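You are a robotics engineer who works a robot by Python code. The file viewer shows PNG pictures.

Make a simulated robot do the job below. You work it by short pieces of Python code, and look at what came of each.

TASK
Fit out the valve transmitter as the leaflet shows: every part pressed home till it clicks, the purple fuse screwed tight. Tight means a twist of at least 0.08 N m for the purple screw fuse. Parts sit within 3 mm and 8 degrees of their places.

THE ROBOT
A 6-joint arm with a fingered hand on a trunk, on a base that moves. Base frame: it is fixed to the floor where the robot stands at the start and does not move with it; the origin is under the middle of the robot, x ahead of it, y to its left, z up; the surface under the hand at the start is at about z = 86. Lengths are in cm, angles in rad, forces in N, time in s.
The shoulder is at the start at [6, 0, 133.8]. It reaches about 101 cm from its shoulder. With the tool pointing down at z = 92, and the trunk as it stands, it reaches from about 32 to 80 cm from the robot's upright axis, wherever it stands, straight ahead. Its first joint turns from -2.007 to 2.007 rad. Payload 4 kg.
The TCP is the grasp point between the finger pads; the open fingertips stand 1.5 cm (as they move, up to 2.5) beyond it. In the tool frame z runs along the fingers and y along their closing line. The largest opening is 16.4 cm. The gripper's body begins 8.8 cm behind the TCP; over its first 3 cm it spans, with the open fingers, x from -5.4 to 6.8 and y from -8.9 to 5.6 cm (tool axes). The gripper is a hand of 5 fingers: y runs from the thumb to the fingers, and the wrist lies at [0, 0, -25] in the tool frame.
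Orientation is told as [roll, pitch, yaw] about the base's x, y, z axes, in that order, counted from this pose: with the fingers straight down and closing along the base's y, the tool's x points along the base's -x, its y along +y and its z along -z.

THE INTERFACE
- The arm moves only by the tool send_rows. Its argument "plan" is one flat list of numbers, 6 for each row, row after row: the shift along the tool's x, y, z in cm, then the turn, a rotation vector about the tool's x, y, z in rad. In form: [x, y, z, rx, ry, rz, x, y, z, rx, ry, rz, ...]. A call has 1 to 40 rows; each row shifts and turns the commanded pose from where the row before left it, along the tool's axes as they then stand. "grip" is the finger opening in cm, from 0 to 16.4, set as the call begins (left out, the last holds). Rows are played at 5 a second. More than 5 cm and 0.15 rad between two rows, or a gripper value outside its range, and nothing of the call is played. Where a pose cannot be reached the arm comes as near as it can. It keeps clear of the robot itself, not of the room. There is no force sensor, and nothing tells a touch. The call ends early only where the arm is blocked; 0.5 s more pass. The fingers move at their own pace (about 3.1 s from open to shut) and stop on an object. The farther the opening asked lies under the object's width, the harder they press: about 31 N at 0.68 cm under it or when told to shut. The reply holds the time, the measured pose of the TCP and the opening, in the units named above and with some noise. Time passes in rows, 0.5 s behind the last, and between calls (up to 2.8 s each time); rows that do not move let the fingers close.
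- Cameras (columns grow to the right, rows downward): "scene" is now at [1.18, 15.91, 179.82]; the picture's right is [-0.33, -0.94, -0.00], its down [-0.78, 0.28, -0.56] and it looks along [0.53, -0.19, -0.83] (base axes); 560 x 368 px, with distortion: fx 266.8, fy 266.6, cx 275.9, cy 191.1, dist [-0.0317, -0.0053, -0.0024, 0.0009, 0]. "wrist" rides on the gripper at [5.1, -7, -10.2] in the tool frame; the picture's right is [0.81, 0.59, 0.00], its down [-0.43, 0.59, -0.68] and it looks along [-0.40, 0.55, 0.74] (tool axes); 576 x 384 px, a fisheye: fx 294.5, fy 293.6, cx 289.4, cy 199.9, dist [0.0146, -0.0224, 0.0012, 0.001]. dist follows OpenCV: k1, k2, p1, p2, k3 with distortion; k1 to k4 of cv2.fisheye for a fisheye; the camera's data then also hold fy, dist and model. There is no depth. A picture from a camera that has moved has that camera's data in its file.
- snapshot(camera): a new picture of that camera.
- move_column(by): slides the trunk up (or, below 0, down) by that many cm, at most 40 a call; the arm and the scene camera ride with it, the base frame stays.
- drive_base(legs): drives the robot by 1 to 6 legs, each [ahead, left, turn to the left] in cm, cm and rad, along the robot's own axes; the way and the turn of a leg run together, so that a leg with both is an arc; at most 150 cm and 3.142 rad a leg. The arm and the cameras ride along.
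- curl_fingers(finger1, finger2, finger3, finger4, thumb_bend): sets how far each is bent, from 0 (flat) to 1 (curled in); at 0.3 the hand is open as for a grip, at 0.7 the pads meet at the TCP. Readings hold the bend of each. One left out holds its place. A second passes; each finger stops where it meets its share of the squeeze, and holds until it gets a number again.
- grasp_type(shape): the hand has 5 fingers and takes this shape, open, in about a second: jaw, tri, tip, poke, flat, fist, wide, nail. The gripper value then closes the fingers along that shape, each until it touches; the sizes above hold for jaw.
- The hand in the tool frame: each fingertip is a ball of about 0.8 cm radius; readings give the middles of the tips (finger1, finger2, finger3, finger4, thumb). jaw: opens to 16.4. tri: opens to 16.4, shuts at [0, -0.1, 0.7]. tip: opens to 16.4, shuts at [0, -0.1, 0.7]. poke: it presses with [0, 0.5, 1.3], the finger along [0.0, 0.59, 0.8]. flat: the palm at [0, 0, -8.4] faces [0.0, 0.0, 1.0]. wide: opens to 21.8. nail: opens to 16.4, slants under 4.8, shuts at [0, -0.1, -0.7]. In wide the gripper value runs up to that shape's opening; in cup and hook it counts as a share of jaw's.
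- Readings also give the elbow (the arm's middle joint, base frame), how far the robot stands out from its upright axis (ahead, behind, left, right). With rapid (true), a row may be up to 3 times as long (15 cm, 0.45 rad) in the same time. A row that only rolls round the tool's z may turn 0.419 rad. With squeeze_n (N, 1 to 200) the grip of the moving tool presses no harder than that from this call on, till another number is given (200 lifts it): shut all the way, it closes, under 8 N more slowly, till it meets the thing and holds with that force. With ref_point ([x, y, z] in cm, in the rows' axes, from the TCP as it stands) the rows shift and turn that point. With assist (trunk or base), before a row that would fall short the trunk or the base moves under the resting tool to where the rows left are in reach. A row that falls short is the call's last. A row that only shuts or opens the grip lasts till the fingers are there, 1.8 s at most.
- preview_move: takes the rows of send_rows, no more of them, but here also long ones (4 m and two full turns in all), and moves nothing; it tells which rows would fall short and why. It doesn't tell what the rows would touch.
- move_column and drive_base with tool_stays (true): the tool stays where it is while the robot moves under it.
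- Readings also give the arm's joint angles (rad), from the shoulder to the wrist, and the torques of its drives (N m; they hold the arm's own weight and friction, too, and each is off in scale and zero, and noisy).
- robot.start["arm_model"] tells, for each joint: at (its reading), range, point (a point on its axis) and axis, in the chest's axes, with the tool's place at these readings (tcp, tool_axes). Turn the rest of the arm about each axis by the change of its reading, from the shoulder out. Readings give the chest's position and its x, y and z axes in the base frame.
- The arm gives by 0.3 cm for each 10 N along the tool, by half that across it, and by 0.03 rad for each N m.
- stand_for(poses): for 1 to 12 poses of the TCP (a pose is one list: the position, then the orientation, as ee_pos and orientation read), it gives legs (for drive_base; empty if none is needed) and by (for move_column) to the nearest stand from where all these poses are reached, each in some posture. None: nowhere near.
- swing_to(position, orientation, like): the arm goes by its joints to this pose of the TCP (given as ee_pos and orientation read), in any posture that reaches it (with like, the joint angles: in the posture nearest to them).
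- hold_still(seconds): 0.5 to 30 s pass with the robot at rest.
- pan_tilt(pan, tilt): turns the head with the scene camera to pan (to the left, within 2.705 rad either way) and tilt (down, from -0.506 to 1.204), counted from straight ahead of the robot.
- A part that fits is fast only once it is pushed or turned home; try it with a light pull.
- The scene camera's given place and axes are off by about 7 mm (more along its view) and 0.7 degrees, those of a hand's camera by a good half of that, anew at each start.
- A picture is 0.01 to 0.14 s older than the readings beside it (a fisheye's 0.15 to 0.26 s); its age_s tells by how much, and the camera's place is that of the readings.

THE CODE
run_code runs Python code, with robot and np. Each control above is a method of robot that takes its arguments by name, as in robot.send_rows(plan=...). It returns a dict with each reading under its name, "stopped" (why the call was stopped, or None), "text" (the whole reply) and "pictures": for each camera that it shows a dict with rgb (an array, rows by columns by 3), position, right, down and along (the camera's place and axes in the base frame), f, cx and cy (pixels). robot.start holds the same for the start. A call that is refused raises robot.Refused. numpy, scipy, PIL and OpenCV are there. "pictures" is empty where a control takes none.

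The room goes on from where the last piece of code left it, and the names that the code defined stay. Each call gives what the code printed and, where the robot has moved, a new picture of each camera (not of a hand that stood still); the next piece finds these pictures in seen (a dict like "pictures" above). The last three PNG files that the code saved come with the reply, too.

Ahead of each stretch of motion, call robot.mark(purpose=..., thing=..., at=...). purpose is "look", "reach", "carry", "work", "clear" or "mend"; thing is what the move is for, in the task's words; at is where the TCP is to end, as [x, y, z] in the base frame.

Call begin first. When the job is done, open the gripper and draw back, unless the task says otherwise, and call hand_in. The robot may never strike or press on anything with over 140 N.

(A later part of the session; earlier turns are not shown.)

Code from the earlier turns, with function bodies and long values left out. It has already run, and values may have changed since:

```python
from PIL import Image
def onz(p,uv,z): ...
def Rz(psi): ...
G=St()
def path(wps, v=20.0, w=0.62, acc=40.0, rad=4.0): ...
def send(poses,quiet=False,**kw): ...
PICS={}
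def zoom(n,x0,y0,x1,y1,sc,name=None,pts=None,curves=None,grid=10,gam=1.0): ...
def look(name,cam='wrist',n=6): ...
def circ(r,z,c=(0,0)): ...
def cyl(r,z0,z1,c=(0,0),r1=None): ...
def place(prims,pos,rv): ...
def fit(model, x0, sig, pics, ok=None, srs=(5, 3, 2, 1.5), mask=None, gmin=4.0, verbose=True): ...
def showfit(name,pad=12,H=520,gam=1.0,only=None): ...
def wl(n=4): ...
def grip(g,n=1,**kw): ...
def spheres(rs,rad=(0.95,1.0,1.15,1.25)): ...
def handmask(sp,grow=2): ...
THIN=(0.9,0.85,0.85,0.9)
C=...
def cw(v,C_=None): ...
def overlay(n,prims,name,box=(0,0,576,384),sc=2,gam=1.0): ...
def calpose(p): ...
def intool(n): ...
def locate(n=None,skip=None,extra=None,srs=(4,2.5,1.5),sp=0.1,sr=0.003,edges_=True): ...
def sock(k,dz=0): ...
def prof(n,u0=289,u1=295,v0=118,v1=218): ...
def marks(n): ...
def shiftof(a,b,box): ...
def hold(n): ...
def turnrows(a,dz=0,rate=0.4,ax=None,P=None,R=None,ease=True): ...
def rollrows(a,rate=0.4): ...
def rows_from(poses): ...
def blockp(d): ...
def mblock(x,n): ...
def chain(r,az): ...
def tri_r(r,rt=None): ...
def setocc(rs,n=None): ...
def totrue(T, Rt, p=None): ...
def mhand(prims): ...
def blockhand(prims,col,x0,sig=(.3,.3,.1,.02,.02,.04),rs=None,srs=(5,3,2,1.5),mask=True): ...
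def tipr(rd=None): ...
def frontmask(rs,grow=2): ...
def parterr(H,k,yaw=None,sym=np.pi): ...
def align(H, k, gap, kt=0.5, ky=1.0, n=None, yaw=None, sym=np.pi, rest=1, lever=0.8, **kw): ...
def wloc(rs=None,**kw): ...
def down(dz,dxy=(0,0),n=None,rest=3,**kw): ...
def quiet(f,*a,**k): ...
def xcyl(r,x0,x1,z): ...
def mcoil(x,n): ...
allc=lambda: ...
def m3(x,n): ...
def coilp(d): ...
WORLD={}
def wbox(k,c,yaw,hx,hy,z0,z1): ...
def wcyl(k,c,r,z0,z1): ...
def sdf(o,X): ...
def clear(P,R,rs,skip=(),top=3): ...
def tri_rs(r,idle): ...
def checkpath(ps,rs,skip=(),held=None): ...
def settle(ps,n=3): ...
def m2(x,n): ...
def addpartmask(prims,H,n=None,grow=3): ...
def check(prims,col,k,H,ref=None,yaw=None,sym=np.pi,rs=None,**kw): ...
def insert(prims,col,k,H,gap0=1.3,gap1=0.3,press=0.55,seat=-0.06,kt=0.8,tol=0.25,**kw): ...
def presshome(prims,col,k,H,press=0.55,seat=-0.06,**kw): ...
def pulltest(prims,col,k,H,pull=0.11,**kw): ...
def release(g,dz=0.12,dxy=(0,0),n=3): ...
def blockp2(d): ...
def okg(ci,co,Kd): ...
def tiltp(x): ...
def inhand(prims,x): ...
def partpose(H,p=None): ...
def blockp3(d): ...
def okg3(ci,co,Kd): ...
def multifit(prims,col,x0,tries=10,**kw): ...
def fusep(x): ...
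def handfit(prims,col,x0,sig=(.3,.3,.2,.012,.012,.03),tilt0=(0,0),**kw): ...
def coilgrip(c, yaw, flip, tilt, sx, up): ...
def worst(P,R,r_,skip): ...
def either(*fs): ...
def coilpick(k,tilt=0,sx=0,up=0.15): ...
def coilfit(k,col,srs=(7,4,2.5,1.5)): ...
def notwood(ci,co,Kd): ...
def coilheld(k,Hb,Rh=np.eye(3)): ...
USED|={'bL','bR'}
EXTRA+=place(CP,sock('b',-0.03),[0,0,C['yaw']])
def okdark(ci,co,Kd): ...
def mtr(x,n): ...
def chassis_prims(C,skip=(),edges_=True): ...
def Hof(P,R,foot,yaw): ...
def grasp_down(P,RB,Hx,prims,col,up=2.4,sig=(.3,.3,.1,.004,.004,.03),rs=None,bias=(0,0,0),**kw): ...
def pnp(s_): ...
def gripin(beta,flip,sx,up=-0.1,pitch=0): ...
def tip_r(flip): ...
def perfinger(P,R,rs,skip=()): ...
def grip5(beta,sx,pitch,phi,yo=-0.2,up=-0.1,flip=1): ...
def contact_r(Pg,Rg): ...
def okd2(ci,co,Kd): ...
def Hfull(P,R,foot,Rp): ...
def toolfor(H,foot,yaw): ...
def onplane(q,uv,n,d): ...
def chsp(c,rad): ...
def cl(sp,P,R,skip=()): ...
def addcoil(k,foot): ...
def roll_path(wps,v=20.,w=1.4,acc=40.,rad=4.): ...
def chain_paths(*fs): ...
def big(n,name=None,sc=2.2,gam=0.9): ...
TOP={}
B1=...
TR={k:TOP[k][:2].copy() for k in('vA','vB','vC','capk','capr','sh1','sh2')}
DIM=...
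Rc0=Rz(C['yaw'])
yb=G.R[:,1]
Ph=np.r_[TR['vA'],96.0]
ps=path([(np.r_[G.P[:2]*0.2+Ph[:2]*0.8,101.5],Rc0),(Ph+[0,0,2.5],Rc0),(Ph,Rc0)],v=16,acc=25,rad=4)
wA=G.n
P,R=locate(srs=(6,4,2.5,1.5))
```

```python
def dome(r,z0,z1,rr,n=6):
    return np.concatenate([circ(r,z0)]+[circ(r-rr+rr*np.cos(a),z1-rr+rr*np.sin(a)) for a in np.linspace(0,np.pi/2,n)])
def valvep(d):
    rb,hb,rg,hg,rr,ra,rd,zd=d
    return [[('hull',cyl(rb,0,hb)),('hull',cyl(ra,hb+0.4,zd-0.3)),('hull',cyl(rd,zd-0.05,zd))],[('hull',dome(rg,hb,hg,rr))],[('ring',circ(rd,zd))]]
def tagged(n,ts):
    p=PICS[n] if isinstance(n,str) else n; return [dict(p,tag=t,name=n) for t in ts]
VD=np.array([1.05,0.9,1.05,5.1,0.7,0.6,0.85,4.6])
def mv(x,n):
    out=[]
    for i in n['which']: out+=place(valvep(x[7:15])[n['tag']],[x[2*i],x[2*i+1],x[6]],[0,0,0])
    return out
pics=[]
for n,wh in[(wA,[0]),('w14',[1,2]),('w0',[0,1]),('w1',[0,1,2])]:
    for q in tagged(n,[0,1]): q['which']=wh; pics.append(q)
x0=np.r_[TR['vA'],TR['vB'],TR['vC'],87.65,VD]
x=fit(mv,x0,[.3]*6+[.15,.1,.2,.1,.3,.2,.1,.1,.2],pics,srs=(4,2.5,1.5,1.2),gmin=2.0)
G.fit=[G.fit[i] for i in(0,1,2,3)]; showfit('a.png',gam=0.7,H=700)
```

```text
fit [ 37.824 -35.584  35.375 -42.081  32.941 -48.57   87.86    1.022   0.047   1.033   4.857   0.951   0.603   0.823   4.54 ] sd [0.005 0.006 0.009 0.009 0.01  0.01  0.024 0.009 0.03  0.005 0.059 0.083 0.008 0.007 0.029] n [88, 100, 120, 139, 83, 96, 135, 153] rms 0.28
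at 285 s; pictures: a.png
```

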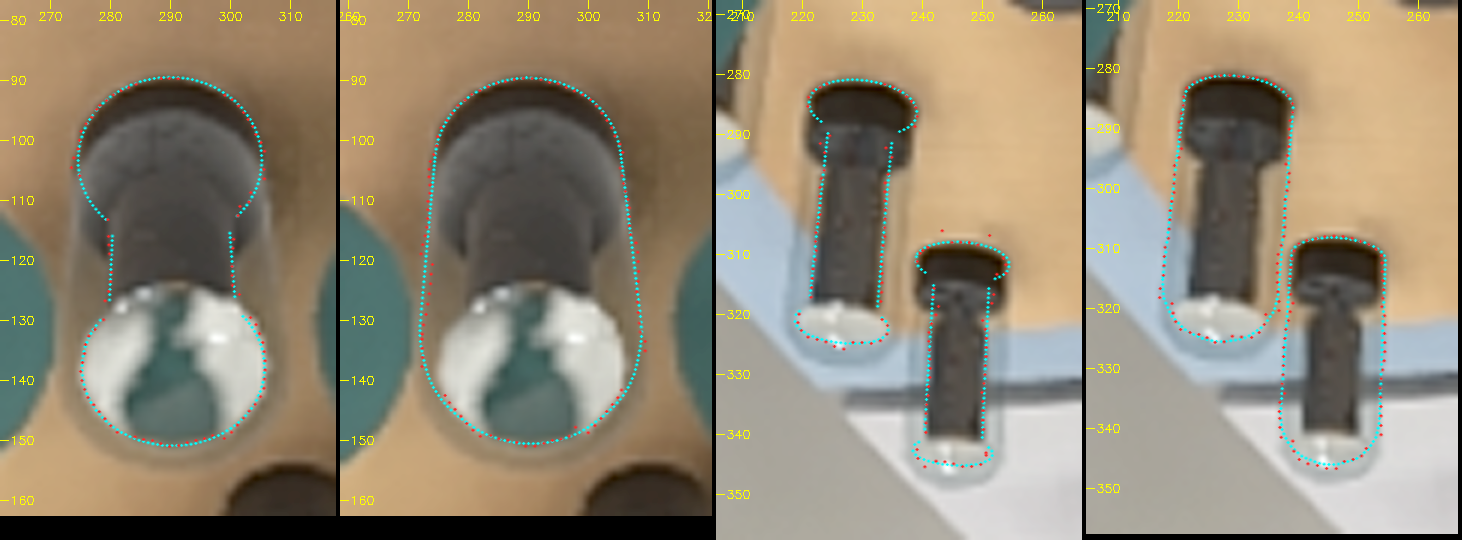

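```python
def valvep(d):
    rb,hb,rg,hg,rr,ra,rd,zd=d
    return [[('hull',cyl(rb,0,hb)),('hull',cyl(ra,hb+0.4,zd-0.3)),('hull',cyl(rd,zd-0.05,zd))],[('hull',dome(rg,hb,hg,rr)),('hull',cyl(rb,0,hb))],[('ring',circ(rd,zd)),('ring',circ(rb,hb))]]
pics=[]
for n,wh in[(wA,[0]),('w14',[1,2]),('w0',[0,1]),('w1',[0,1,2])]:
    for q in tagged(n,[0,1,2]): q['which']=wh; pics.append(q)
x0=x.copy(); x0[7:15]=[1.03,0.85,1.04,5.2,0.65,0.6,0.83,4.54]
x=fit(mv,x0,[.3]*6+[.1,.05,.1,.05,.2,.1,.05,.05,.1],pics,srs=(1.6,1.3,1.2),gmin=2.0)
G.fit=[G.fit[i] for i in(0,1,2,3,4,5)]; showfit('a.png',gam=0.7,H=700)
```

```text
fit [ 37.826 -35.588  35.371 -42.096  32.94  -48.571  87.888   1.029   0.912   1.049   5.129   0.666   0.598   0.833   4.484] sd [0.004 0.004 0.007 0.007 0.008 0.008 0.012 0.004 0.016 0.006 0.038 0.057 0.009 0.004 0.014] n [103, 91, 116, 135, 139, 91, 89, 86, 102, 141, 131, 163] rms 0.25
at 285 s; pictures: a.png
```

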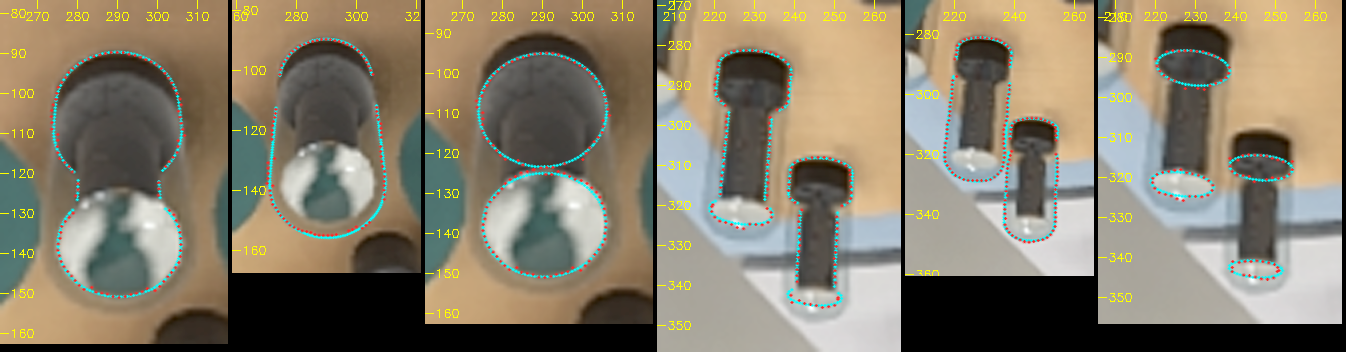

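```python
VD=x[7:15].copy(); ZT=x[6]
for i,k in enumerate(('vA','vB','vC')): TR[k]=x[2*i:2*i+2].copy(); wcyl(k,TR[k],1.06,87,93.05)
s_=valvep(VD); VP=s_[0]+s_[2]
anyok=lambda ci,co,Kd:np.ones(len(Kd),bool)
Pg=np.r_[TR['vA'],ZT+3.85]; Hx=np.array([0,0,3.85,0,0,0.])
print(perfinger(Pg,Rc0,[2.9]*5,('vA',)))
for k in('k1','k2','k3'): print(k,perfinger(sock(k,3.85),Rc0,[2.3]*5,('s'+k,)))
H,d=grasp_down(Pg,Rc0,Hx,VP,None,sig=(.3,.3,.1,.004,.004,0),ok=anyok,srs=(5,3,2,1.5)); showfit('a.png',gam=0.7)
```

```text
[(2.49, 'trayR'), (2.49, 'trayR'), (1.47, 'capk'), (0.85, 'vB'), (2.36, 'trayR'), (6.56, 'sh1'), (11.65, 'chassis')]
k1 [(1.71, 'G2'), (1.72, 'COILr'), (1.35, 'COILy'), (3.39, 'sk2'), (3.41, 'chassis'), (8.48, 'COILy'), (11.11, 'G2')]
k2 [(3.42, 'sk1'), (1.35, 'COILy'), (2.25, 'COILy'), (3.45, 'sk3'), (3.41, 'chassis'), (8.44, 'COILy'), (12.65, 'G2')]
k3 [(3.44, 'sk2'), (1.52, 'COILb'), (1.37, 'COILb'), (3.28, 'O1'), (3.41, 'chassis'), (8.5, 'COILb'), (14.06, 'sk2')]
fit [-0.009 -0.04   3.771  0.002  0.     0.   ] sd [0.009 0.014 0.023 0.002 0.002 0.   ] n [250] rms 0.30
off [-0.01 -0.04 -0.08]
at 287 s; pictures: scene, wrist, a.png
```

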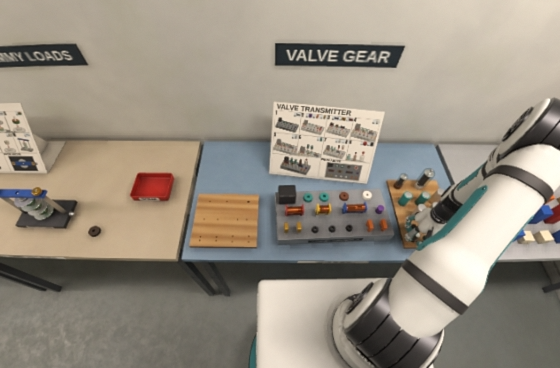

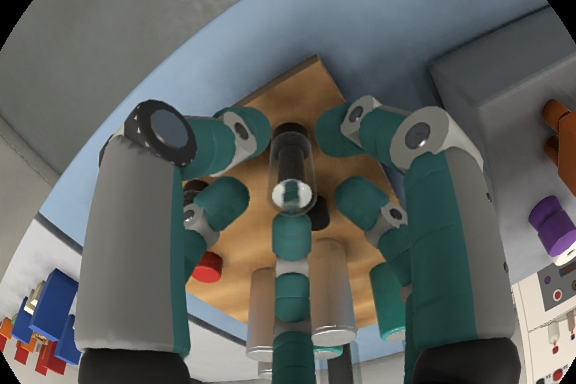

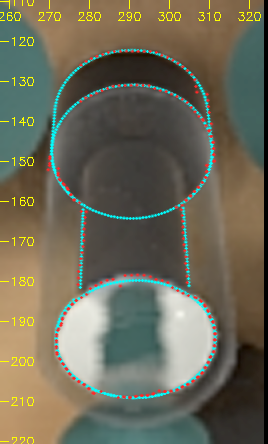

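```python
grip(0,4,squeeze_n=15); print(G.r['grip_width'],G.r['fingertips'])
kv=dict(sig=(.2,.2,.08,.04,.04,0),tilt0=None,ok=anyok,srs=(4,2.5,1.5))
p=wl(); setocc(tipr()); H=handfit(VP,None,H,**kv); showfit('a.png',gam=0.7)
```

```text
1.66 [[1.4, -0.4, 0.72], [0.76, 1.1, 0.51], [-0.86, 1.12, 0.7], [-1.59, -0.55, 0.68], [-0.02, -1.72, 0.56]]
fit [-0.069 -0.125  3.7   -0.004 -0.001  0.   ] sd [0.015 0.019 0.023 0.004 0.004 0.   ] n [165] rms 0.21
at 289 s; pictures: scene, wrist, a.png
```

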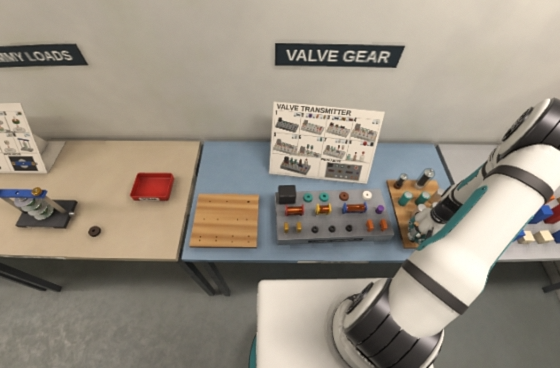

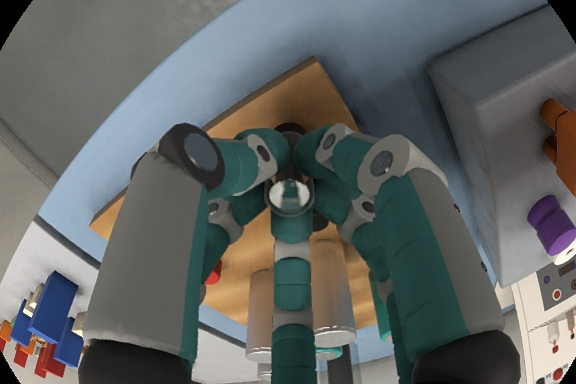

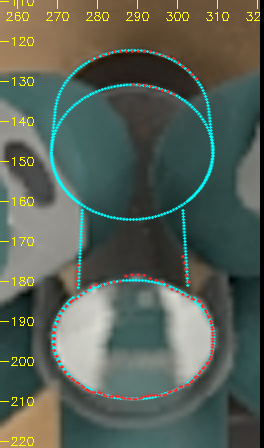

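```python
def rheld(H,r,h,peg=1.0):
    z=np.linspace(0,h,6); return np.array([[H[0],H[1],H[2]-a,r] for a in np.clip(z,r*0.0,h)]+[[H[0],H[1],H[2]+peg-0.4,0.45]])
def carry(H,k,thing,r,h,zt,gap=2.6,R=None,own=(),v=18,acc=18,lift=2.2,dry=False,via=None):
    R=Rc0 if R is None else R; tgt=sock(k) if isinstance(k,str) else np.array(k); Pf=tgt-R@H[:3]
    for o in own: WORLD.pop(o,None)
    D=Pf[:2]-G.P[:2]; u=D/np.linalg.norm(D)
    wps=[(G.P+[0,0,lift],G.R),(np.r_[G.P[:2],max(G.P[2]+lift+1.5,zt-2.5)],G.R),(np.r_[G.P[:2]+u*5,zt],R)]+(via or [])+[(np.r_[Pf[:2],max(zt,Pf[2]+gap+1.0)],R),(Pf+[0,0,gap],R)]
    ps=path(wps,v=v,acc=acc,rad=3.5); hd=rheld(H,r,h); hd[0,3]=0.3
    print('carry rows',len(ps),checkpath(ps,np.maximum(tipr(),1.7),('trayR',),hd))
    if dry: return ps
    robot.mark(purpose='carry',thing=thing,at=list(Pf)); send(settle(ps,3),quiet=True); G.ref=G.r
carry(H,'k1','small valve',1.05,5.1,101.5,own=('vA',))
H=check(VP,None,'k1',H,sym=0,**kv); print(G.r['fingertips'])
showfit('a.png',gam=0.7); overlay(G.n,G.vis,'b.png',sc=2);
```

```text
carry rows 19 (1.48, 'vB', 3, 0)
w108 H [-0.091 -0.125  3.709  0.006 -0.003  0.   ] n 156 976 | foot-socket [-0.103  0.338  2.505] tilt/yaw [-0.002 -0.011  0.   ] | P-cmd [-0.16  0.36 -0.08] F [0. 0. 0.] grip 1.69
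[[1.4, -0.4, 0.72], [0.76, 1.1, 0.51], [-0.86, 1.12, 0.7], [-1.63, -0.52, 0.55], [-0.02, -1.72, 0.56]]
at 295 s; pictures: scene, wrist, a.png, b.png
```

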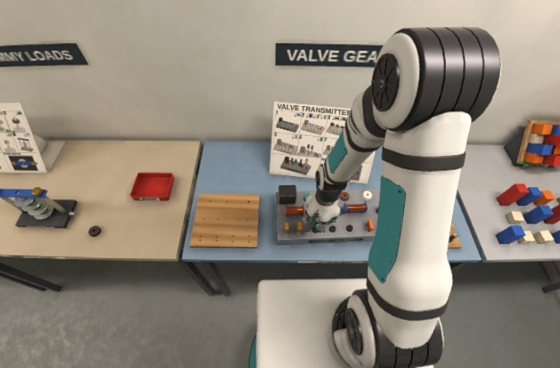

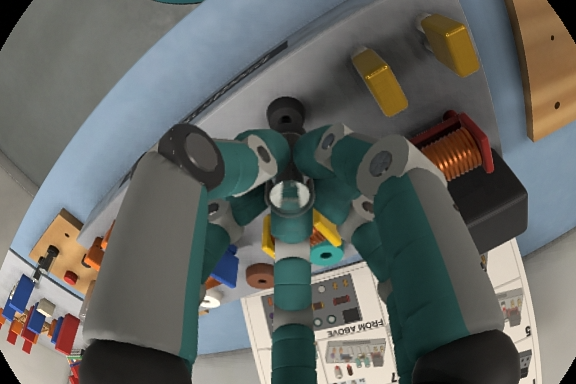

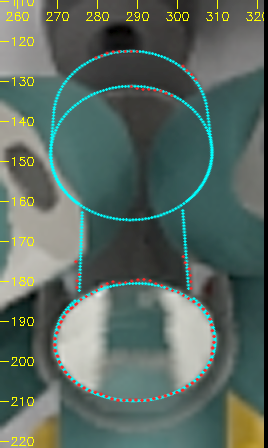

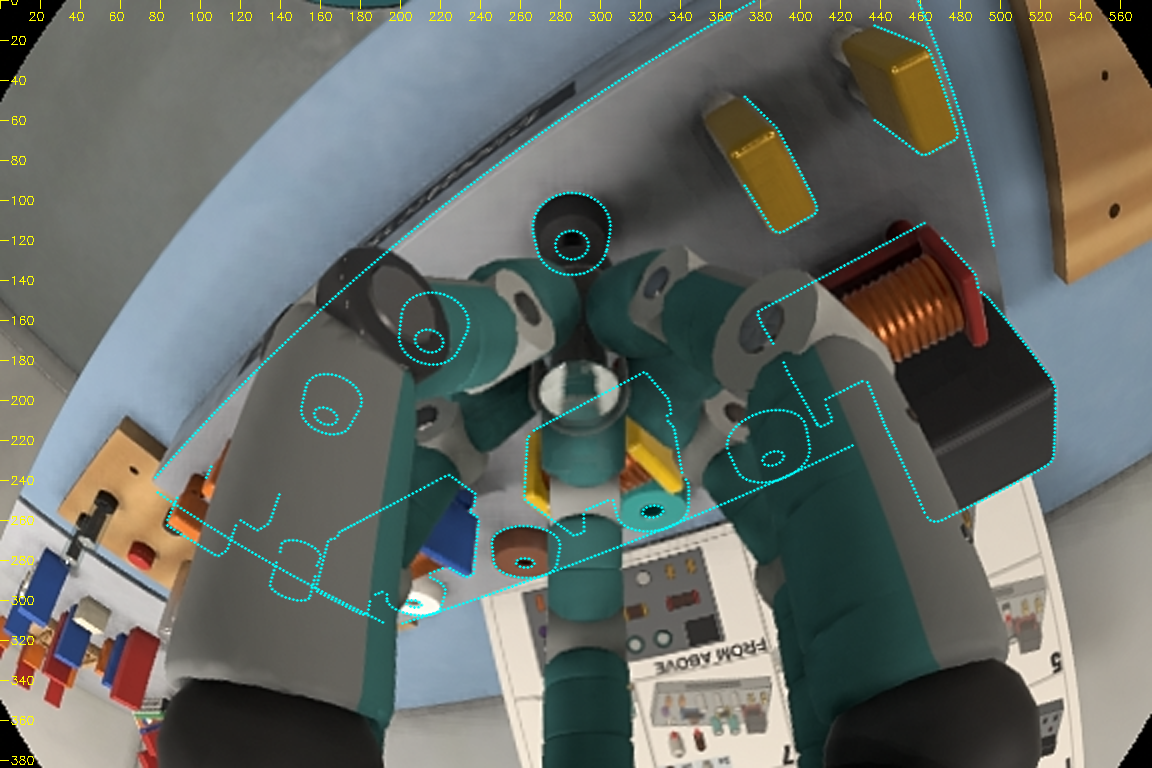

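```python
kv=dict(sig=(.1,.1,.08,.012,.012,0),tilt0=None,ok=anyok,srs=(3,2,1.5),sym=0)
H,ok=insert(VP,None,'k1',H,gap0=1.4,kt=0.7,**kv); print(ok)
if ok:
    robot.mark(purpose='work',thing='small valve',at=list(G.P-[0,0,0.9]))
    H=presshome(VP,None,'k1',H,press=0.45,seat=0,**kv)
print(G.r['fingertips']); showfit('a.png',H=500,gam=0.6)
```

```text
w109 H [-0.081 -0.123  3.705  0.005 -0.002  0.   ] n 164 1017 | foot-socket [ 0.002 -0.142  1.445] tilt/yaw [ 0.002 -0.002  0.   ] | P-cmd [-0.16  0.21 -0.04] F [0. 0. 0.] grip 1.69
w110 H [-0.073 -0.195  3.67   0.025  0.003  0.   ] n 163 1001 | foot-socket [0.    0.048 0.519] tilt/yaw [0.013 0.017 0.   ] | P-cmd [-0.08  0.22  0.14] F [ 0.9 -0.7 -5.9] grip 1.75
True
w111 H [-0.097 -0.162  3.619  0.011 -0.004  0.   ] n 154 1010 | foot-socket [-0.031  0.061  0.092] tilt/yaw [0.002 0.003 0.   ] | P-cmd [-0.15  0.27  0.63] F [  1.5   0.9 -16.4] grip 1.76
[[1.4, -0.4, 0.72], [0.76, 1.1, 0.51], [-0.96, 1.08, 0.65], [-1.63, -0.52, 0.55], [-0.02, -1.72, 0.56]]
at 299 s; pictures: scene, wrist, a.png
```

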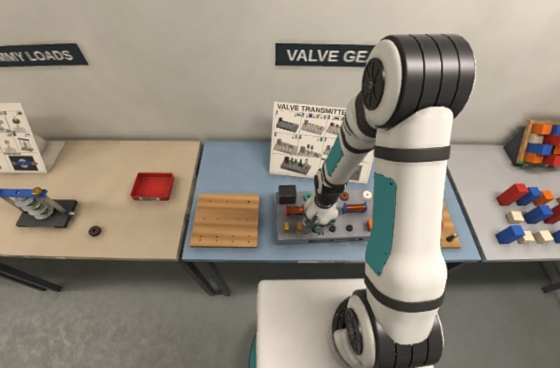

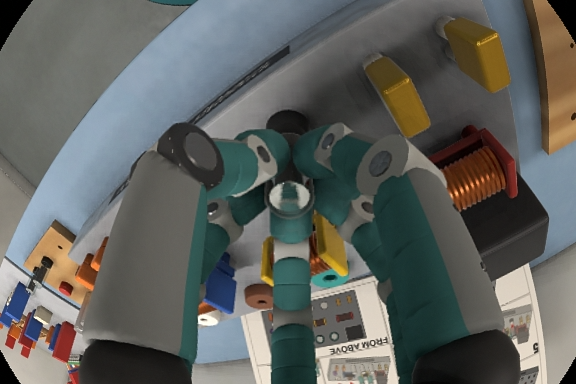

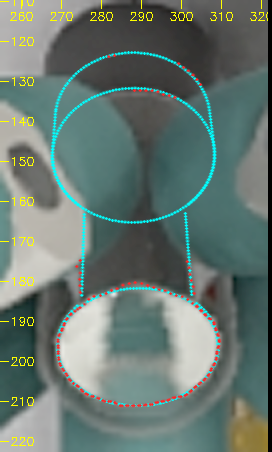

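```python
print(G.free)
H=pulltest(VP,None,'k1',H,pull=0.12,**kv); print(G.r['fingertips'])
```

```text
[-0.156  0.207 -0.043]
w112 H [-0.08  -0.141  3.685 -0.001 -0.006  0.   ] n 151 1001 | foot-socket [-0.032  0.058  0.131] tilt/yaw [-0.002 -0.006  0.   ] | P-cmd [-0.17  0.25 -0.15] F [-0.4 -0.1  6.3] grip 1.7
pull: give -0.10, part rose 0.04
[[1.33, -0.52, 0.7], [0.76, 1.1, 0.51], [-0.97, 1.23, 0.74], [-1.63, -0.52, 0.55], [-0.02, -1.72, 0.56]]
at 300 s; pictures: scene, wrist
```

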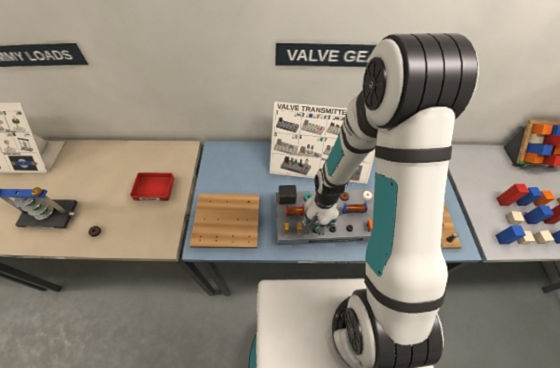

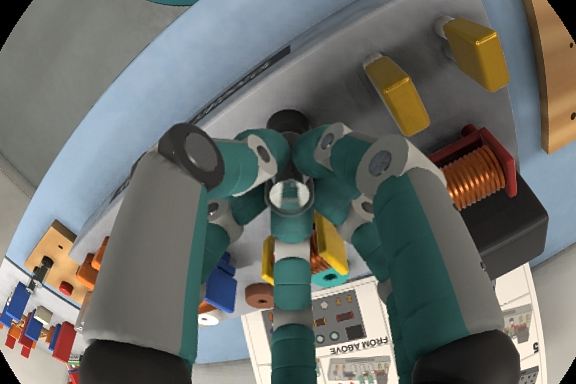

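```python
down(0.12+0.95,n=4); H=check(VP,None,'k1',H,G.ref,**kv); print(G.r['fingertips']); showfit('a.png',H=500,gam=0.6)
```

```text
w113 H [-0.08  -0.149  3.562  0.003 -0.003  0.   ] n 152 1011 | foot-socket [-0.006  0.043  0.097] tilt/yaw [ 0.001 -0.006  0.   ] | P-cmd [-0.14  0.24  0.77] F [  2.2  -0.2 -21.8] grip 1.84
[[1.42, -0.4, 0.57], [0.84, 1.06, 0.52], [-0.92, 1.13, 0.67], [-1.63, -0.52, 0.55], [-0.02, -1.72, 0.56]]
at 302 s; pictures: scene, wrist, a.png
```

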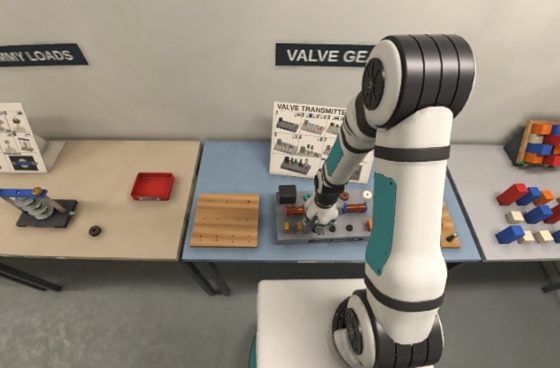

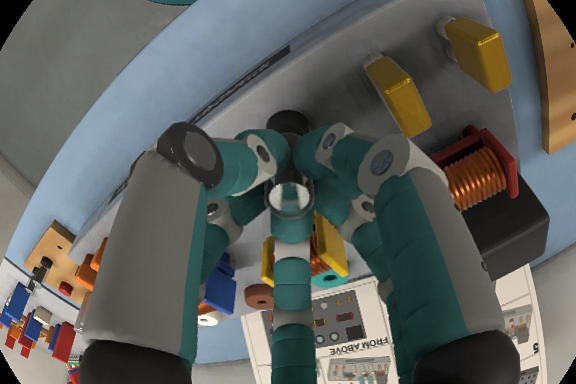

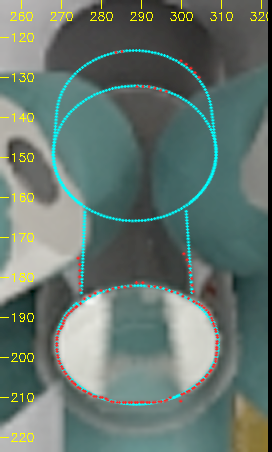

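```python
def addround(name,k,prims,r,h,dz=0.0,used=True):
    foot=sock(k,dz); EXTRA.extend(place(prims,foot,[0,0,0])); wcyl(name,foot,r,92,foot[2]+h)
    if used: USED.add(k)
def fetch(k,thing,prev,Pg,g,zt,rs,R=None,unload=0.1,rise=3.2,bias=(0,0,-0.2),v=18,hover=None,skip=(),dry=False,g0=None):
    # let go, rise, travel and come down round part k of the tray
    R=Rc0 if R is None else R; Pc=np.array(Pg)+bias; P0=G.P.copy(); R0_=G.R.copy()
    rel=[(P0+[0,0,unload*t],R0_) for t in(0.6,1,1)]
    G.P=rel[-1][0]; u=(Pc-P0)[:2]; u/=np.linalg.norm(u)
    end=Pc+[0,0,hover or 0]
    ps=path([(G.P+[0,0,rise],R0_),(np.r_[G.P[:2]+u*4,max(zt,G.P[2]+rise+0.3)],R0_),(np.r_[Pc[:2]-u*4,zt],R),(np.r_[Pc[:2],min(zt-1.5,Pc[2]+6)],R),(end+[0,0,1.5],R),(end,R)],v=v,acc=18,rad=2.5); G.P=P0
    print('fetch rows',len(ps),checkpath(ps,[rs]*5,skip))
    if dry: return rel+ps
    robot.mark(purpose='clear',thing=prev,at=list(P0+[0,0,rise])); send(rel[:2],grip=g0 or g,quiet=True)
    robot.mark(purpose='reach',thing=thing,at=list(Pg)); send(settle(ps,3),quiet=True,**({'grip':g} if g0 else {}))
addround('V1','k1',[VP[0],VP[2]],1.06,5.15,0.09,used=False)
Pg=np.r_[TR['vB'],ZT+3.8]
_=fetch('vB','small valve','small valve',Pg,4.0,101.3,2.8,unload=0.85,dry=True); print([p_[0].round(1).tolist() for p_ in _])
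```

```text
fetch rows 21 (0.36, 'V1', 0, 3)
[[52.9, -1.7, 96.7], [52.9, -1.7, 97.0], [52.9, -1.7, 97.0], [52.9, -1.7, 97.4], [52.9, -1.7, 98.4], [52.8, -1.9, 99.9], [52.1, -3.6, 100.8], [50.9, -6.3, 101.3], [49.5, -9.5, 101.3], [48.2, -12.7, 101.3], [46.8, -15.8, 101.3], [45.4, -19.0, 101.3], [44.0, -22.2, 101.3], [42.6, -25.4, 101.3], [41.2, -28.6, 101.3], [39.9, -31.8, 101.3], [38.5, -35.0, 101.3], [37.1, -38.0, 101.0], [36.1, -40.5, 99.1], [35.4, -41.9, 96.8], [35.4, -42.1, 94.5], [35.4, -42.1, 92.8], [35.4, -42.1, 91.8], [35.4, -42.1, 91.5]]
at 302 s; pictures: none, as the robot has not moved
```

```python
fetch('vB','small valve','small valve',Pg,4.0,102.0,2.8,unload=0.85,rise=4.5)
p=wl(); setocc(tipr()); H=handfit(VP,None,[0,0,3.8,0,0,0],sig=(.3,.3,.15,.004,.004,0),ok=anyok,srs=(7,4,2.5,1.5)); showfit('a.png',gam=0.7); print(G.r['fingertips'])
```

```text
fetch rows 21 (0.46, 'V1', 4, 0)
fit [ 0.167 -0.045  3.715  0.005 -0.003  0.   ] sd [0.009 0.013 0.021 0.002 0.002 0.   ] n [237] rms 0.27
[[2.73, -0.92, 0.7], [1.72, 2.22, 0.65], [-1.63, 2.19, 0.72], [-2.66, -0.9, 0.77], [0.02, -2.84, 0.75]]
at 308 s; pictures: scene, wrist, a.png
```

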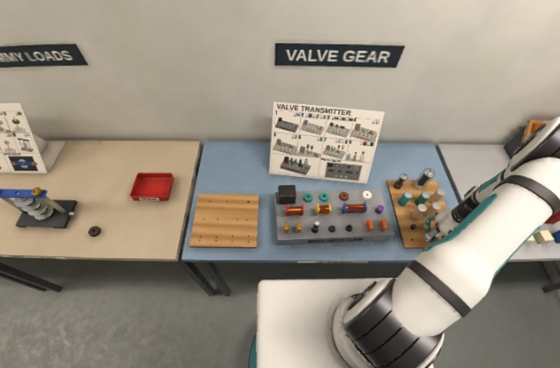

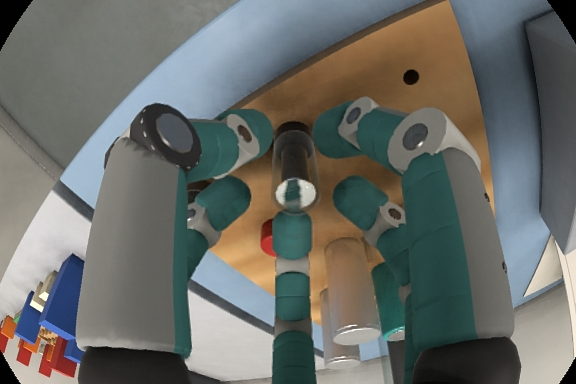

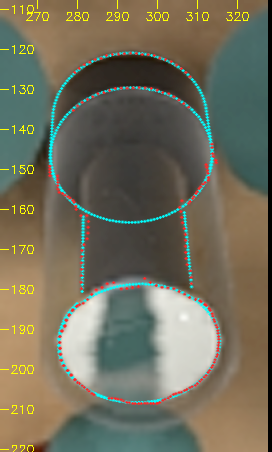

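```python
def closeon(H,prims,sq=15,n=4,centre=(-0.04,-0.08),**kw):
    d=np.r_[H[:2]-centre,0]; P1=G.P+G.R@d; send([(P1,G.R)]*n,grip=0,squeeze_n=sq,quiet=True)
    H=H.copy(); H[:2]=centre; H[2]-=0.05; wl(); setocc(tipr()); kw.pop('sym',None); H=handfit(prims,None,H,**kw); print('grip',G.r['grip_width']); return H
kc=dict(sig=(.2,.2,.08,.04,.04,0),tilt0=None,ok=anyok,srs=(4,2.5,1.5))
H=closeon(H,VP,**kc)
BIAS=np.array([0.16,-0.3,0.05])
if abs(H[3])<0.04 and abs(H[4])<0.04 and 1.4<G.r['grip_width']<2.1:
    carry(H,sock('k2')+BIAS,'small valve',1.05,5.1,101.5,own=('vB',),gap=1.6)
    H=check(VP,None,'k2',H,**kv); G.free=G.defl.copy(); showfit('a.png',gam=0.7)
```

```text
fit [-0.113 -0.05   3.707  0.017 -0.014  0.   ] sd [0.017 0.021 0.025 0.005 0.004 0.   ] n [163] rms 0.24
grip 1.61
carry rows 19 (0.64, 'sk2', 'part', 18)
w116 H [-0.06   0.025  3.648  0.013  0.002  0.   ] n 155 1100 | foot-socket [ 0.249 -0.073  1.818] tilt/yaw [0.004 0.    0.   ] | P-cmd [-0.04  0.21  0.11] F [0. 0. 0.] grip 1.5
at 315 s; pictures: scene, wrist, a.png
```

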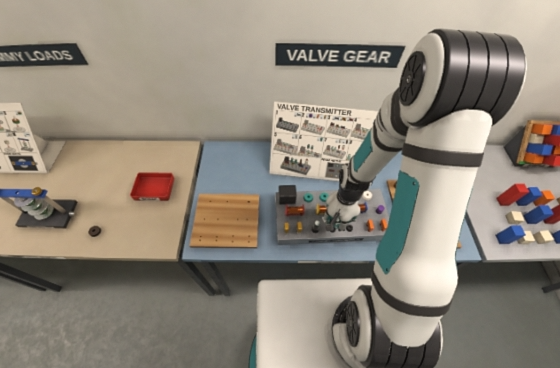

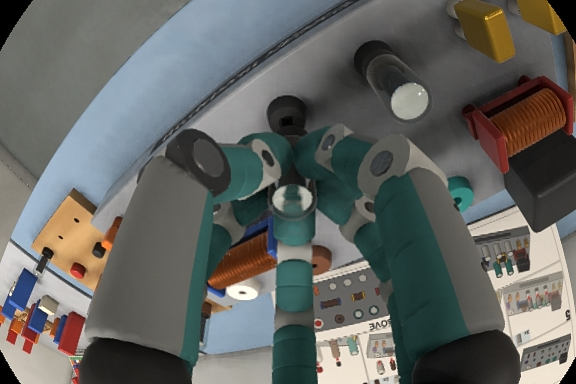

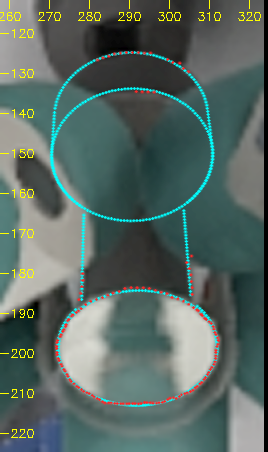

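```python
def seatit(prims,k,H,thing,gap0=1.25,gap1=0.3,press=0.55,seat=0.08,pull=0.1,kt=0.7,okz=0.2,**kv):
    H,ok=insert(prims,None,k,H,gap0=gap0,gap1=gap1,kt=kt,**kv); print(ok)
    if ok:
        robot.mark(purpose='work',thing=thing,at=list(G.P-[0,0,0.9]))
        H=presshome(prims,None,k,H,press=press,seat=seat,**kv)
        if G.e[2]<seat+okz: H=pulltest(prims,None,k,H,pull=pull,**kv)
    return H
H=seatit(VP,'k2',H,'small valve',**kv); showfit('a.png',gam=0.6)
```

```text
w117 H [-0.034  0.062  3.657  0.009  0.008  0.   ] n 153 1062 | foot-socket [-0.052 -0.048  1.151] tilt/yaw [ 0.009 -0.005  0.   ] | P-cmd [-0.13  0.13  0.02] F [0. 0. 0.] grip 1.49
w118 H [-0.025  0.006  3.622  0.032  0.009  0.   ] n 147 1062 | foot-socket [-0.003  0.044  0.586] tilt/yaw [0.016 0.018 0.   ] | P-cmd [-0.08  0.15  0.27] F [ 1.2 -0.3 -8.9] grip 1.57
blocked
False
at 317 s; pictures: scene, wrist, a.png
```

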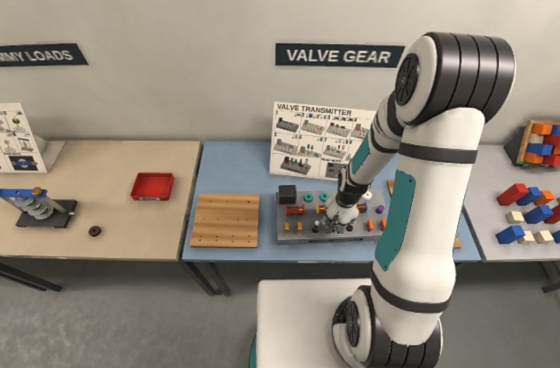

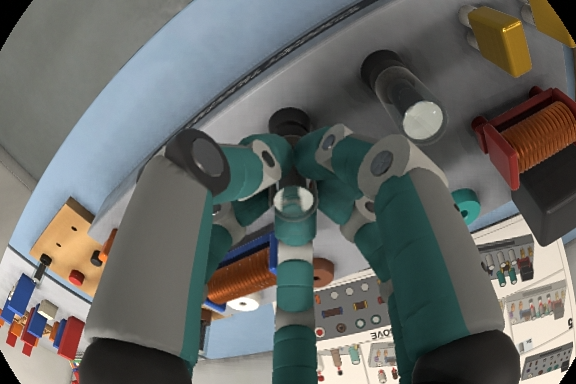

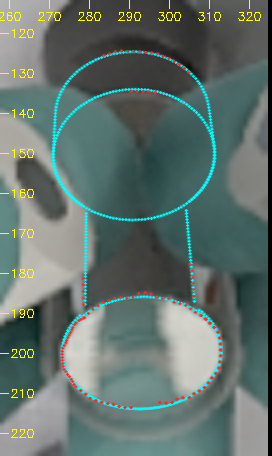

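```python
robot.mark(purpose='work',thing='small valve',at=list(G.P-[0,0,0.9]))
down(G.e[2]-0.08+0.5); H=check(VP,None,'k2',H,G.ref,**kv)
if G.e[2]<0.22: H=pulltest(VP,None,'k2',H,pull=0.1,**kv)
showfit('a.png',gam=0.6)
```

```text
w119 H [-0.066  0.03   3.565  0.02   0.004  0.   ] n 149 1051 | foot-socket [-0.057  0.001  0.122] tilt/yaw [0.007 0.005 0.   ] | P-cmd [-0.16  0.16  0.75] F [  1.3  -1.1 -22.9] grip 1.63
w120 H [-0.049 -0.021  3.604  0.02   0.005  0.   ] n 151 1061 | foot-socket [-0.075  0.007  0.19 ] tilt/yaw [0.009 0.01  0.   ] | P-cmd [-0.11  0.13 -0.07] F [ 1.5 -0.7  2.3] grip 1.62
pull: give -0.09, part rose 0.07
at 320 s; pictures: scene, wrist, a.png
```

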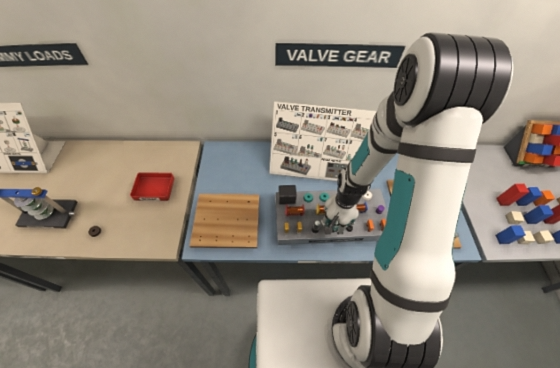

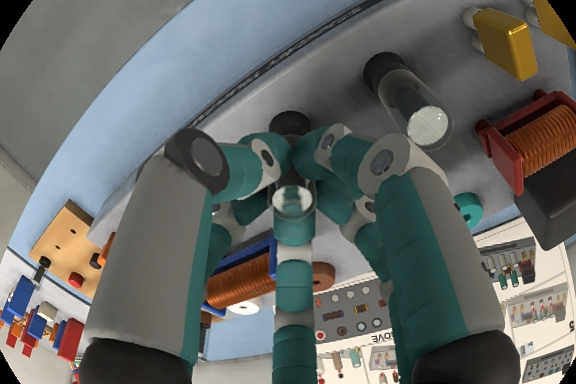

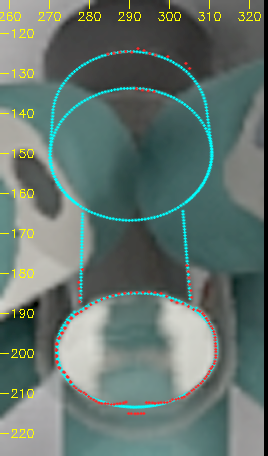

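```python
n0=G.n
for n in('w111','w112','w113','w119','w120'):
    G.n=n; k='k1' if n<'w114' else 'k2'
    h0=np.array([-0.08,-0.14,3.62,0,0,0]) if k=='k1' else np.array([-0.06,0.02,3.62,0.01,0.004,0])
    h=multifit(VP,None,h0,tries=12,sig=(.1,.1,.15,.005,.005,0),tilt0=h0[3:5],ok=anyok,srs=(3,2,1.2,1.0),rs=[1.6]*5)
    print(n,h.round(3),parterr(h,k,sym=0)[0].round(3),'TCP z',PICS[n]['P'][2].round(3))
G.n=n0; showfit('a.png',gam=0.6)
# first valve, seen from the side now
def mworld(prims): return lambda x,_:place(prims,x[:3],[x[3],x[4],0])
x=fit(mworld(VP),np.r_[sock('k1',0.1),0,0],[.05,.05,.2,.01,.01],['w116','w117','w118','w119','w120'],srs=(3,2,1.2)); print(x[:3]-sock('k1')); showfit('b.png',gam=0.6)
```

```text
w111 [-0.082 -0.128  3.616  0.002 -0.001  0.039] [0.006 0.065 0.096] TCP z 97.013
w112 [-0.067 -0.122  3.7   -0.002 -0.     0.013] [-0.01   0.065  0.115] TCP z 97.117
w113 [-0.069 -0.146  3.555  0.001 -0.001  0.03 ] [0.    0.053 0.104] TCP z 96.961
w119 [-0.056  0.045  3.549  0.013  0.005  0.007] [-0.04   0.006  0.138] TCP z 96.986
w120 [-0.047 -0.002  3.604  0.016  0.005  0.03 ] [-0.057  0.002  0.19 ] TCP z 97.094
fit [52.598 -1.501 93.463  0.001 -0.004] sd [0.005 0.002 0.009 0.001 0.001] n [279, 274, 293, 299, 295] rms 0.25
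[-0.057  0.006  0.163]
at 320 s; pictures: a.png, b.png
```

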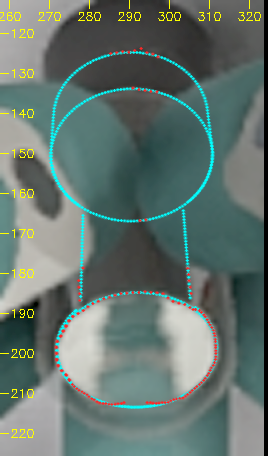

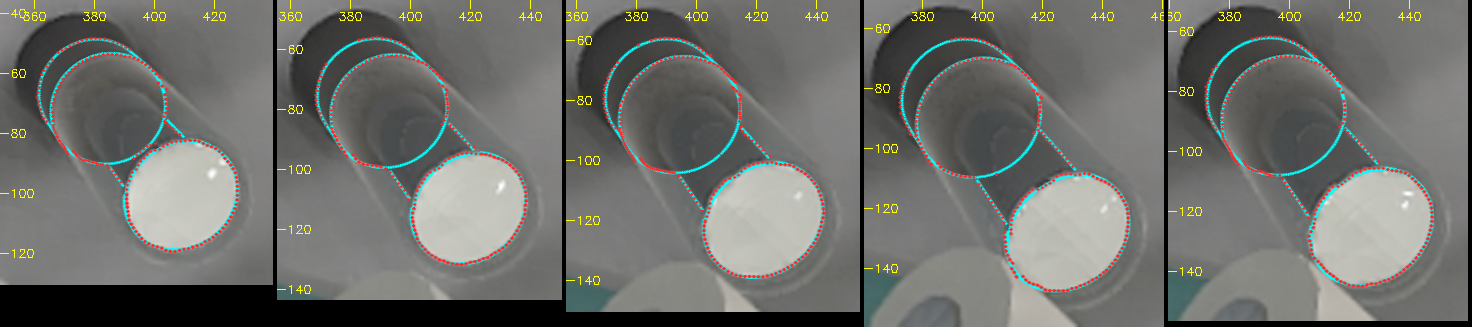

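```python
def avgzoom(ns,box,sc,gam): return np.concatenate([zoom(n,*box,sc,gam=gam) for n in ns],1)
Image.fromarray(avgzoom(['w116','w120'],(350,35,430,115),9,0.45)).save('a.png')
def mj(x,n):
    c=np.r_[x[:2],C['cz']]
    if n['tag']==0: return place([('hull',cyl(x[3],0,x[4]))],c,[0,0,0])+[('occ',X) for _,X in place([('hull',cyl(1.1,0,5))],c+[0,0,x[2]],[0,0,0])]
    if n['tag']==1: return place(VP,c+[0,0,x[2]],[0,0,0])
    return place([('ring',circ(x[3],x[4]))],c,[0,0,0])+[('occ',X) for _,X in place([('hull',cyl(1.1,0,5))],c+[0,0,x[2]],[0,0,0])]
for ns in(['w116'],['w120'],['w116','w117','w118','w119','w120']):
    pics=[q for n in ns for q in tagged(n,[0,1,2])]
    x=fit(mj,np.r_[sock('k1')[:2],1.3,1.256,1.18],[.1,.1,.2,.02,.1],pics,srs=(2,1.5,1.2),gmin=1.5)
G.fit=G.fit[:3]; showfit('b.png',gam=0.45)
```

```text
fit [52.632 -1.504  1.29   1.221  1.307] sd [0.01  0.003 0.016 0.007 0.039] n [55, 280, 26] rms 0.27
fit [52.616 -1.507  1.302  1.224  1.134] sd [0.009 0.003 0.012 0.006 0.036] n [58, 306, 23] rms 0.28
fit [52.614 -1.506  1.306  1.219  1.116] sd [0.004 0.001 0.006 0.004 0.021] n [53, 282, 23, 52, 286, 23, 52, 296, 20, 62, 308, 33, 57, 305, 24] rms 0.28
at 320 s; pictures: a.png, b.png
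```

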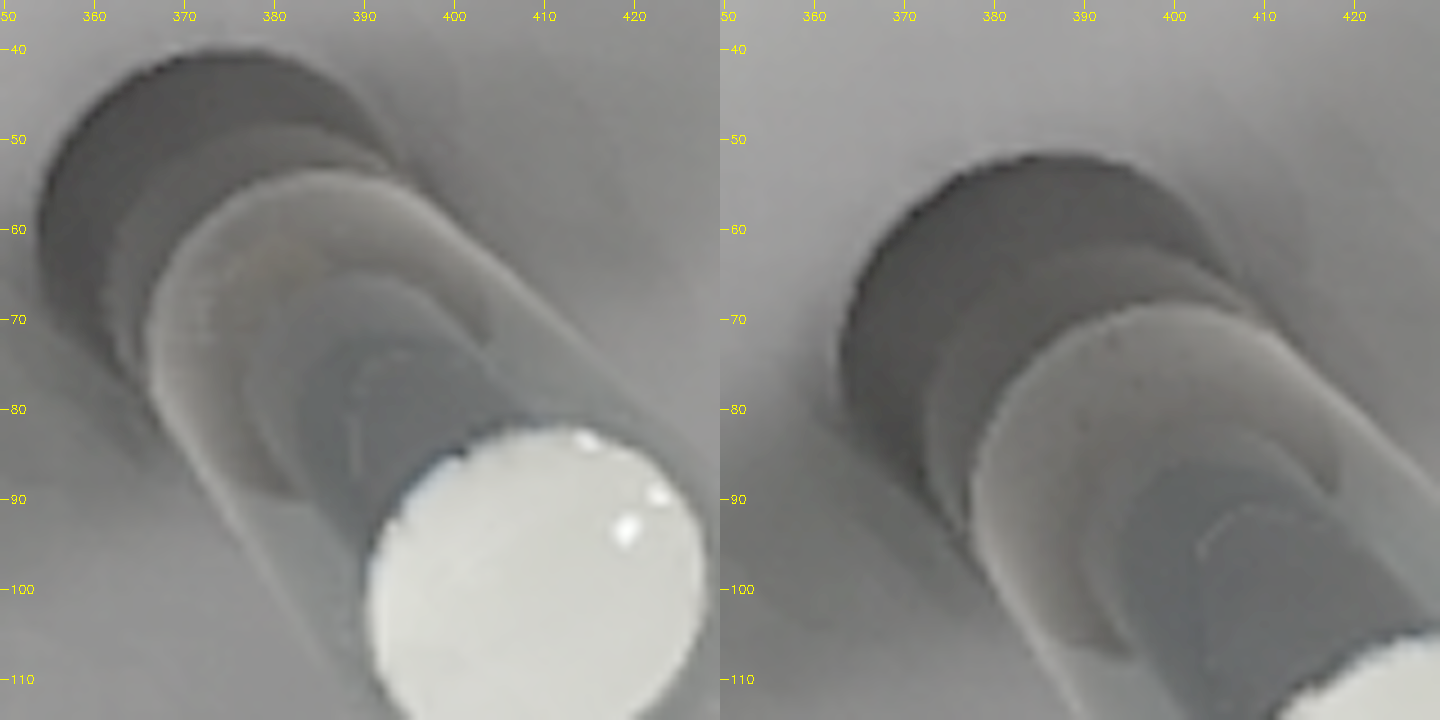

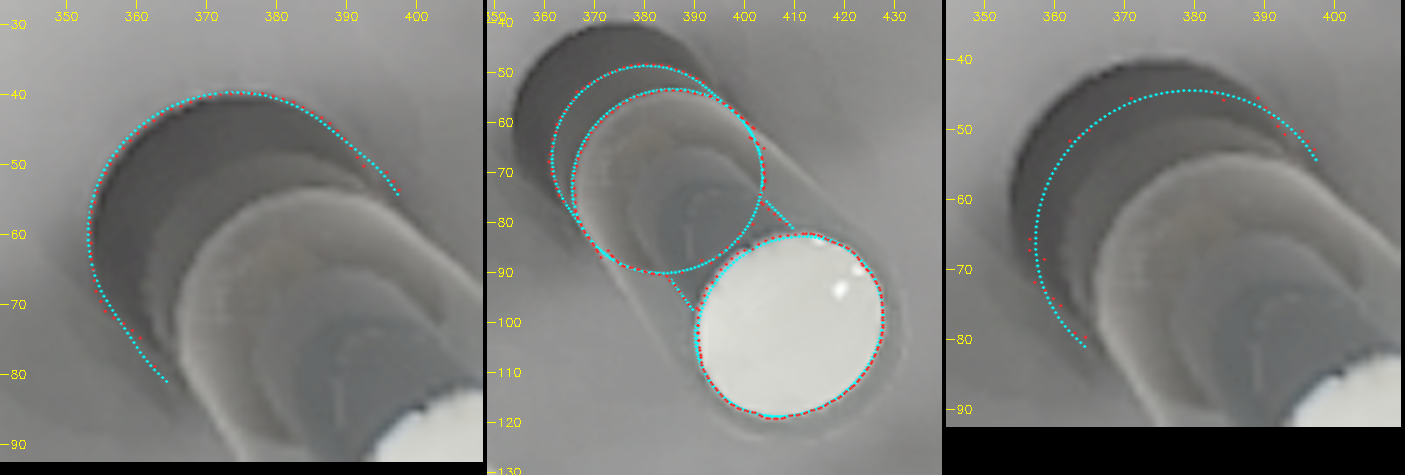

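```python
for n in('w114','w115'):
    p=PICS[n]
    # tie this picture's pose to the valve that it holds/sees, then fit the empty hole of vA
    q=intool(n); G.n=n
    h=quiet(handfit,VP,None,[0.167,-0.045,3.715,0,0,0] if n=='w114' else [-0.11,-0.05,3.7,0.017,-0.014,0],sig=(.1,.1,.1,.004,.004,0),tilt0=None,ok=anyok,srs=(3,2,1.2),rs=[2.8]*5 if n=='w114' else [1.6]*5)
    P,R=calpose(p); foot=P+R@h[:3]; off=foot-np.r_[TR['vB'],ZT]
    x=fit(lambda x,_:[('ring',circ(x[3],x[2],x[:2]))],np.r_[TR['vA']+off[:2],ZT+off[2]-0.1,0.42],[.001,.001,.3,.1],[n],srs=(6,4,2,1.2)); print(n,'off',off.round(3),'tray top - foot',(x[2]-foot[2]).round(3))
G.n=n0; showfit('a.png')
```

```text
fit [ 37.977 -35.466  87.807   0.426] sd [0.001 0.001 0.016 0.007] n [32] rms 0.16
w114 off [ 0.152  0.122 -0.025] tray top - foot -0.056
fit [ 37.976 -35.583  87.875   0.427] sd [0.001 0.001 0.017 0.007] n [33] rms 0.26
w115 off [0.15  0.005 0.114] tray top - foot -0.127
at 320 s; pictures: a.png
```

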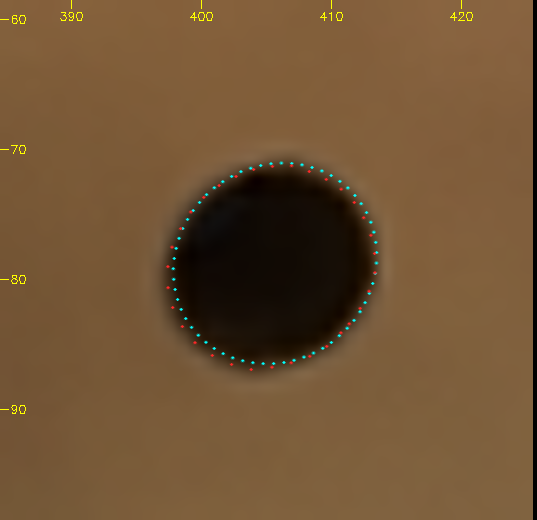

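```python
addround('V2','k2',[VP[0],VP[2]],1.06,5.15,0.12,used=False)
Pg=np.r_[TR['vC'],ZT+3.8]
fetch('vC','small valve','small valve',Pg,4.0,102.0,2.8,unload=-0.05,rise=4.5,bias=(0.05,0.15,-0.15))
p=wl(); setocc(tipr()); H=handfit(VP,None,[0,0,3.8,0,0,0],sig=(.3,.3,.15,.004,.004,0),ok=anyok,srs=(7,4,2.5,1.5)); showfit('a.png',gam=0.7); print(G.r['fingertips'])
```

```text
fetch rows 21 (0.43, 'V1', 0, 0)
fit [-0.212 -0.2    3.891  0.004 -0.001  0.   ] sd [0.01  0.015 0.024 0.002 0.002 0.   ] n [232] rms 0.29
[[2.57, -0.79, 0.75], [1.59, 2.32, 0.62], [-1.6, 2.13, 0.57], [-2.69, -0.87, 0.59], [-0.04, -2.76, 0.68]]
at 328 s; pictures: scene, wrist, a.png
```

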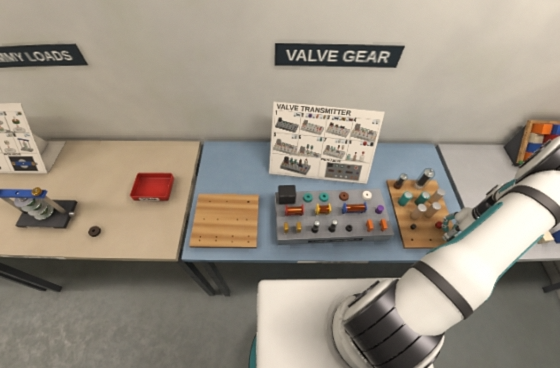

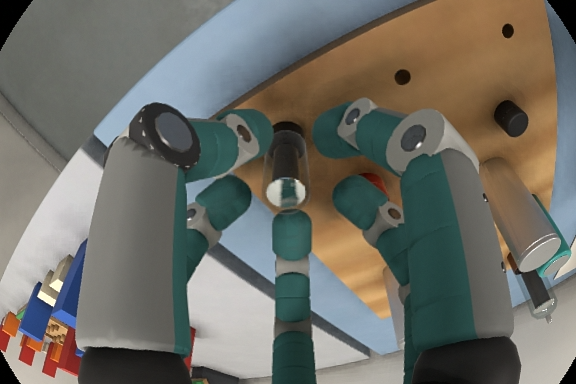

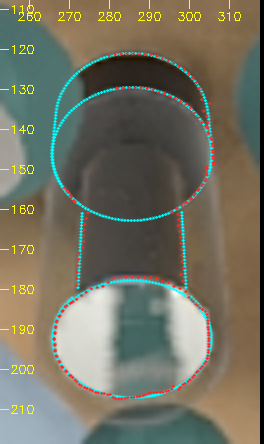

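```python
H=closeon(H,VP,sq=18,**kc)
if abs(H[3])<0.04 and abs(H[4])<0.04 and 1.3<G.r['grip_width']<2.1:
    carry(H,sock('k3')+[0.02,-0.22,0],'small valve',1.05,5.1,101.6,own=('vC',),gap=1.5)
    H=check(VP,None,'k3',H,**kv); G.free=G.defl.copy(); showfit('a.png',gam=0.7)
```

```text
fit [-0.057 -0.061  3.965  0.027  0.008  0.   ] sd [0.013 0.017 0.025 0.004 0.003 0.   ] n [165] rms 0.21
grip 1.56
carry rows 19 (0.49, 'sk3', 'part', 18)
w123 H [-0.082  0.025  3.854  0.023  0.018  0.   ] n 151 1093 | foot-socket [ 0.148 -0.011  1.721] tilt/yaw [0.016 0.006 0.   ] | P-cmd [0.01 0.29 0.11] F [0. 0. 0.] grip 1.55
at 334 s; pictures: scene, wrist, a.png
```

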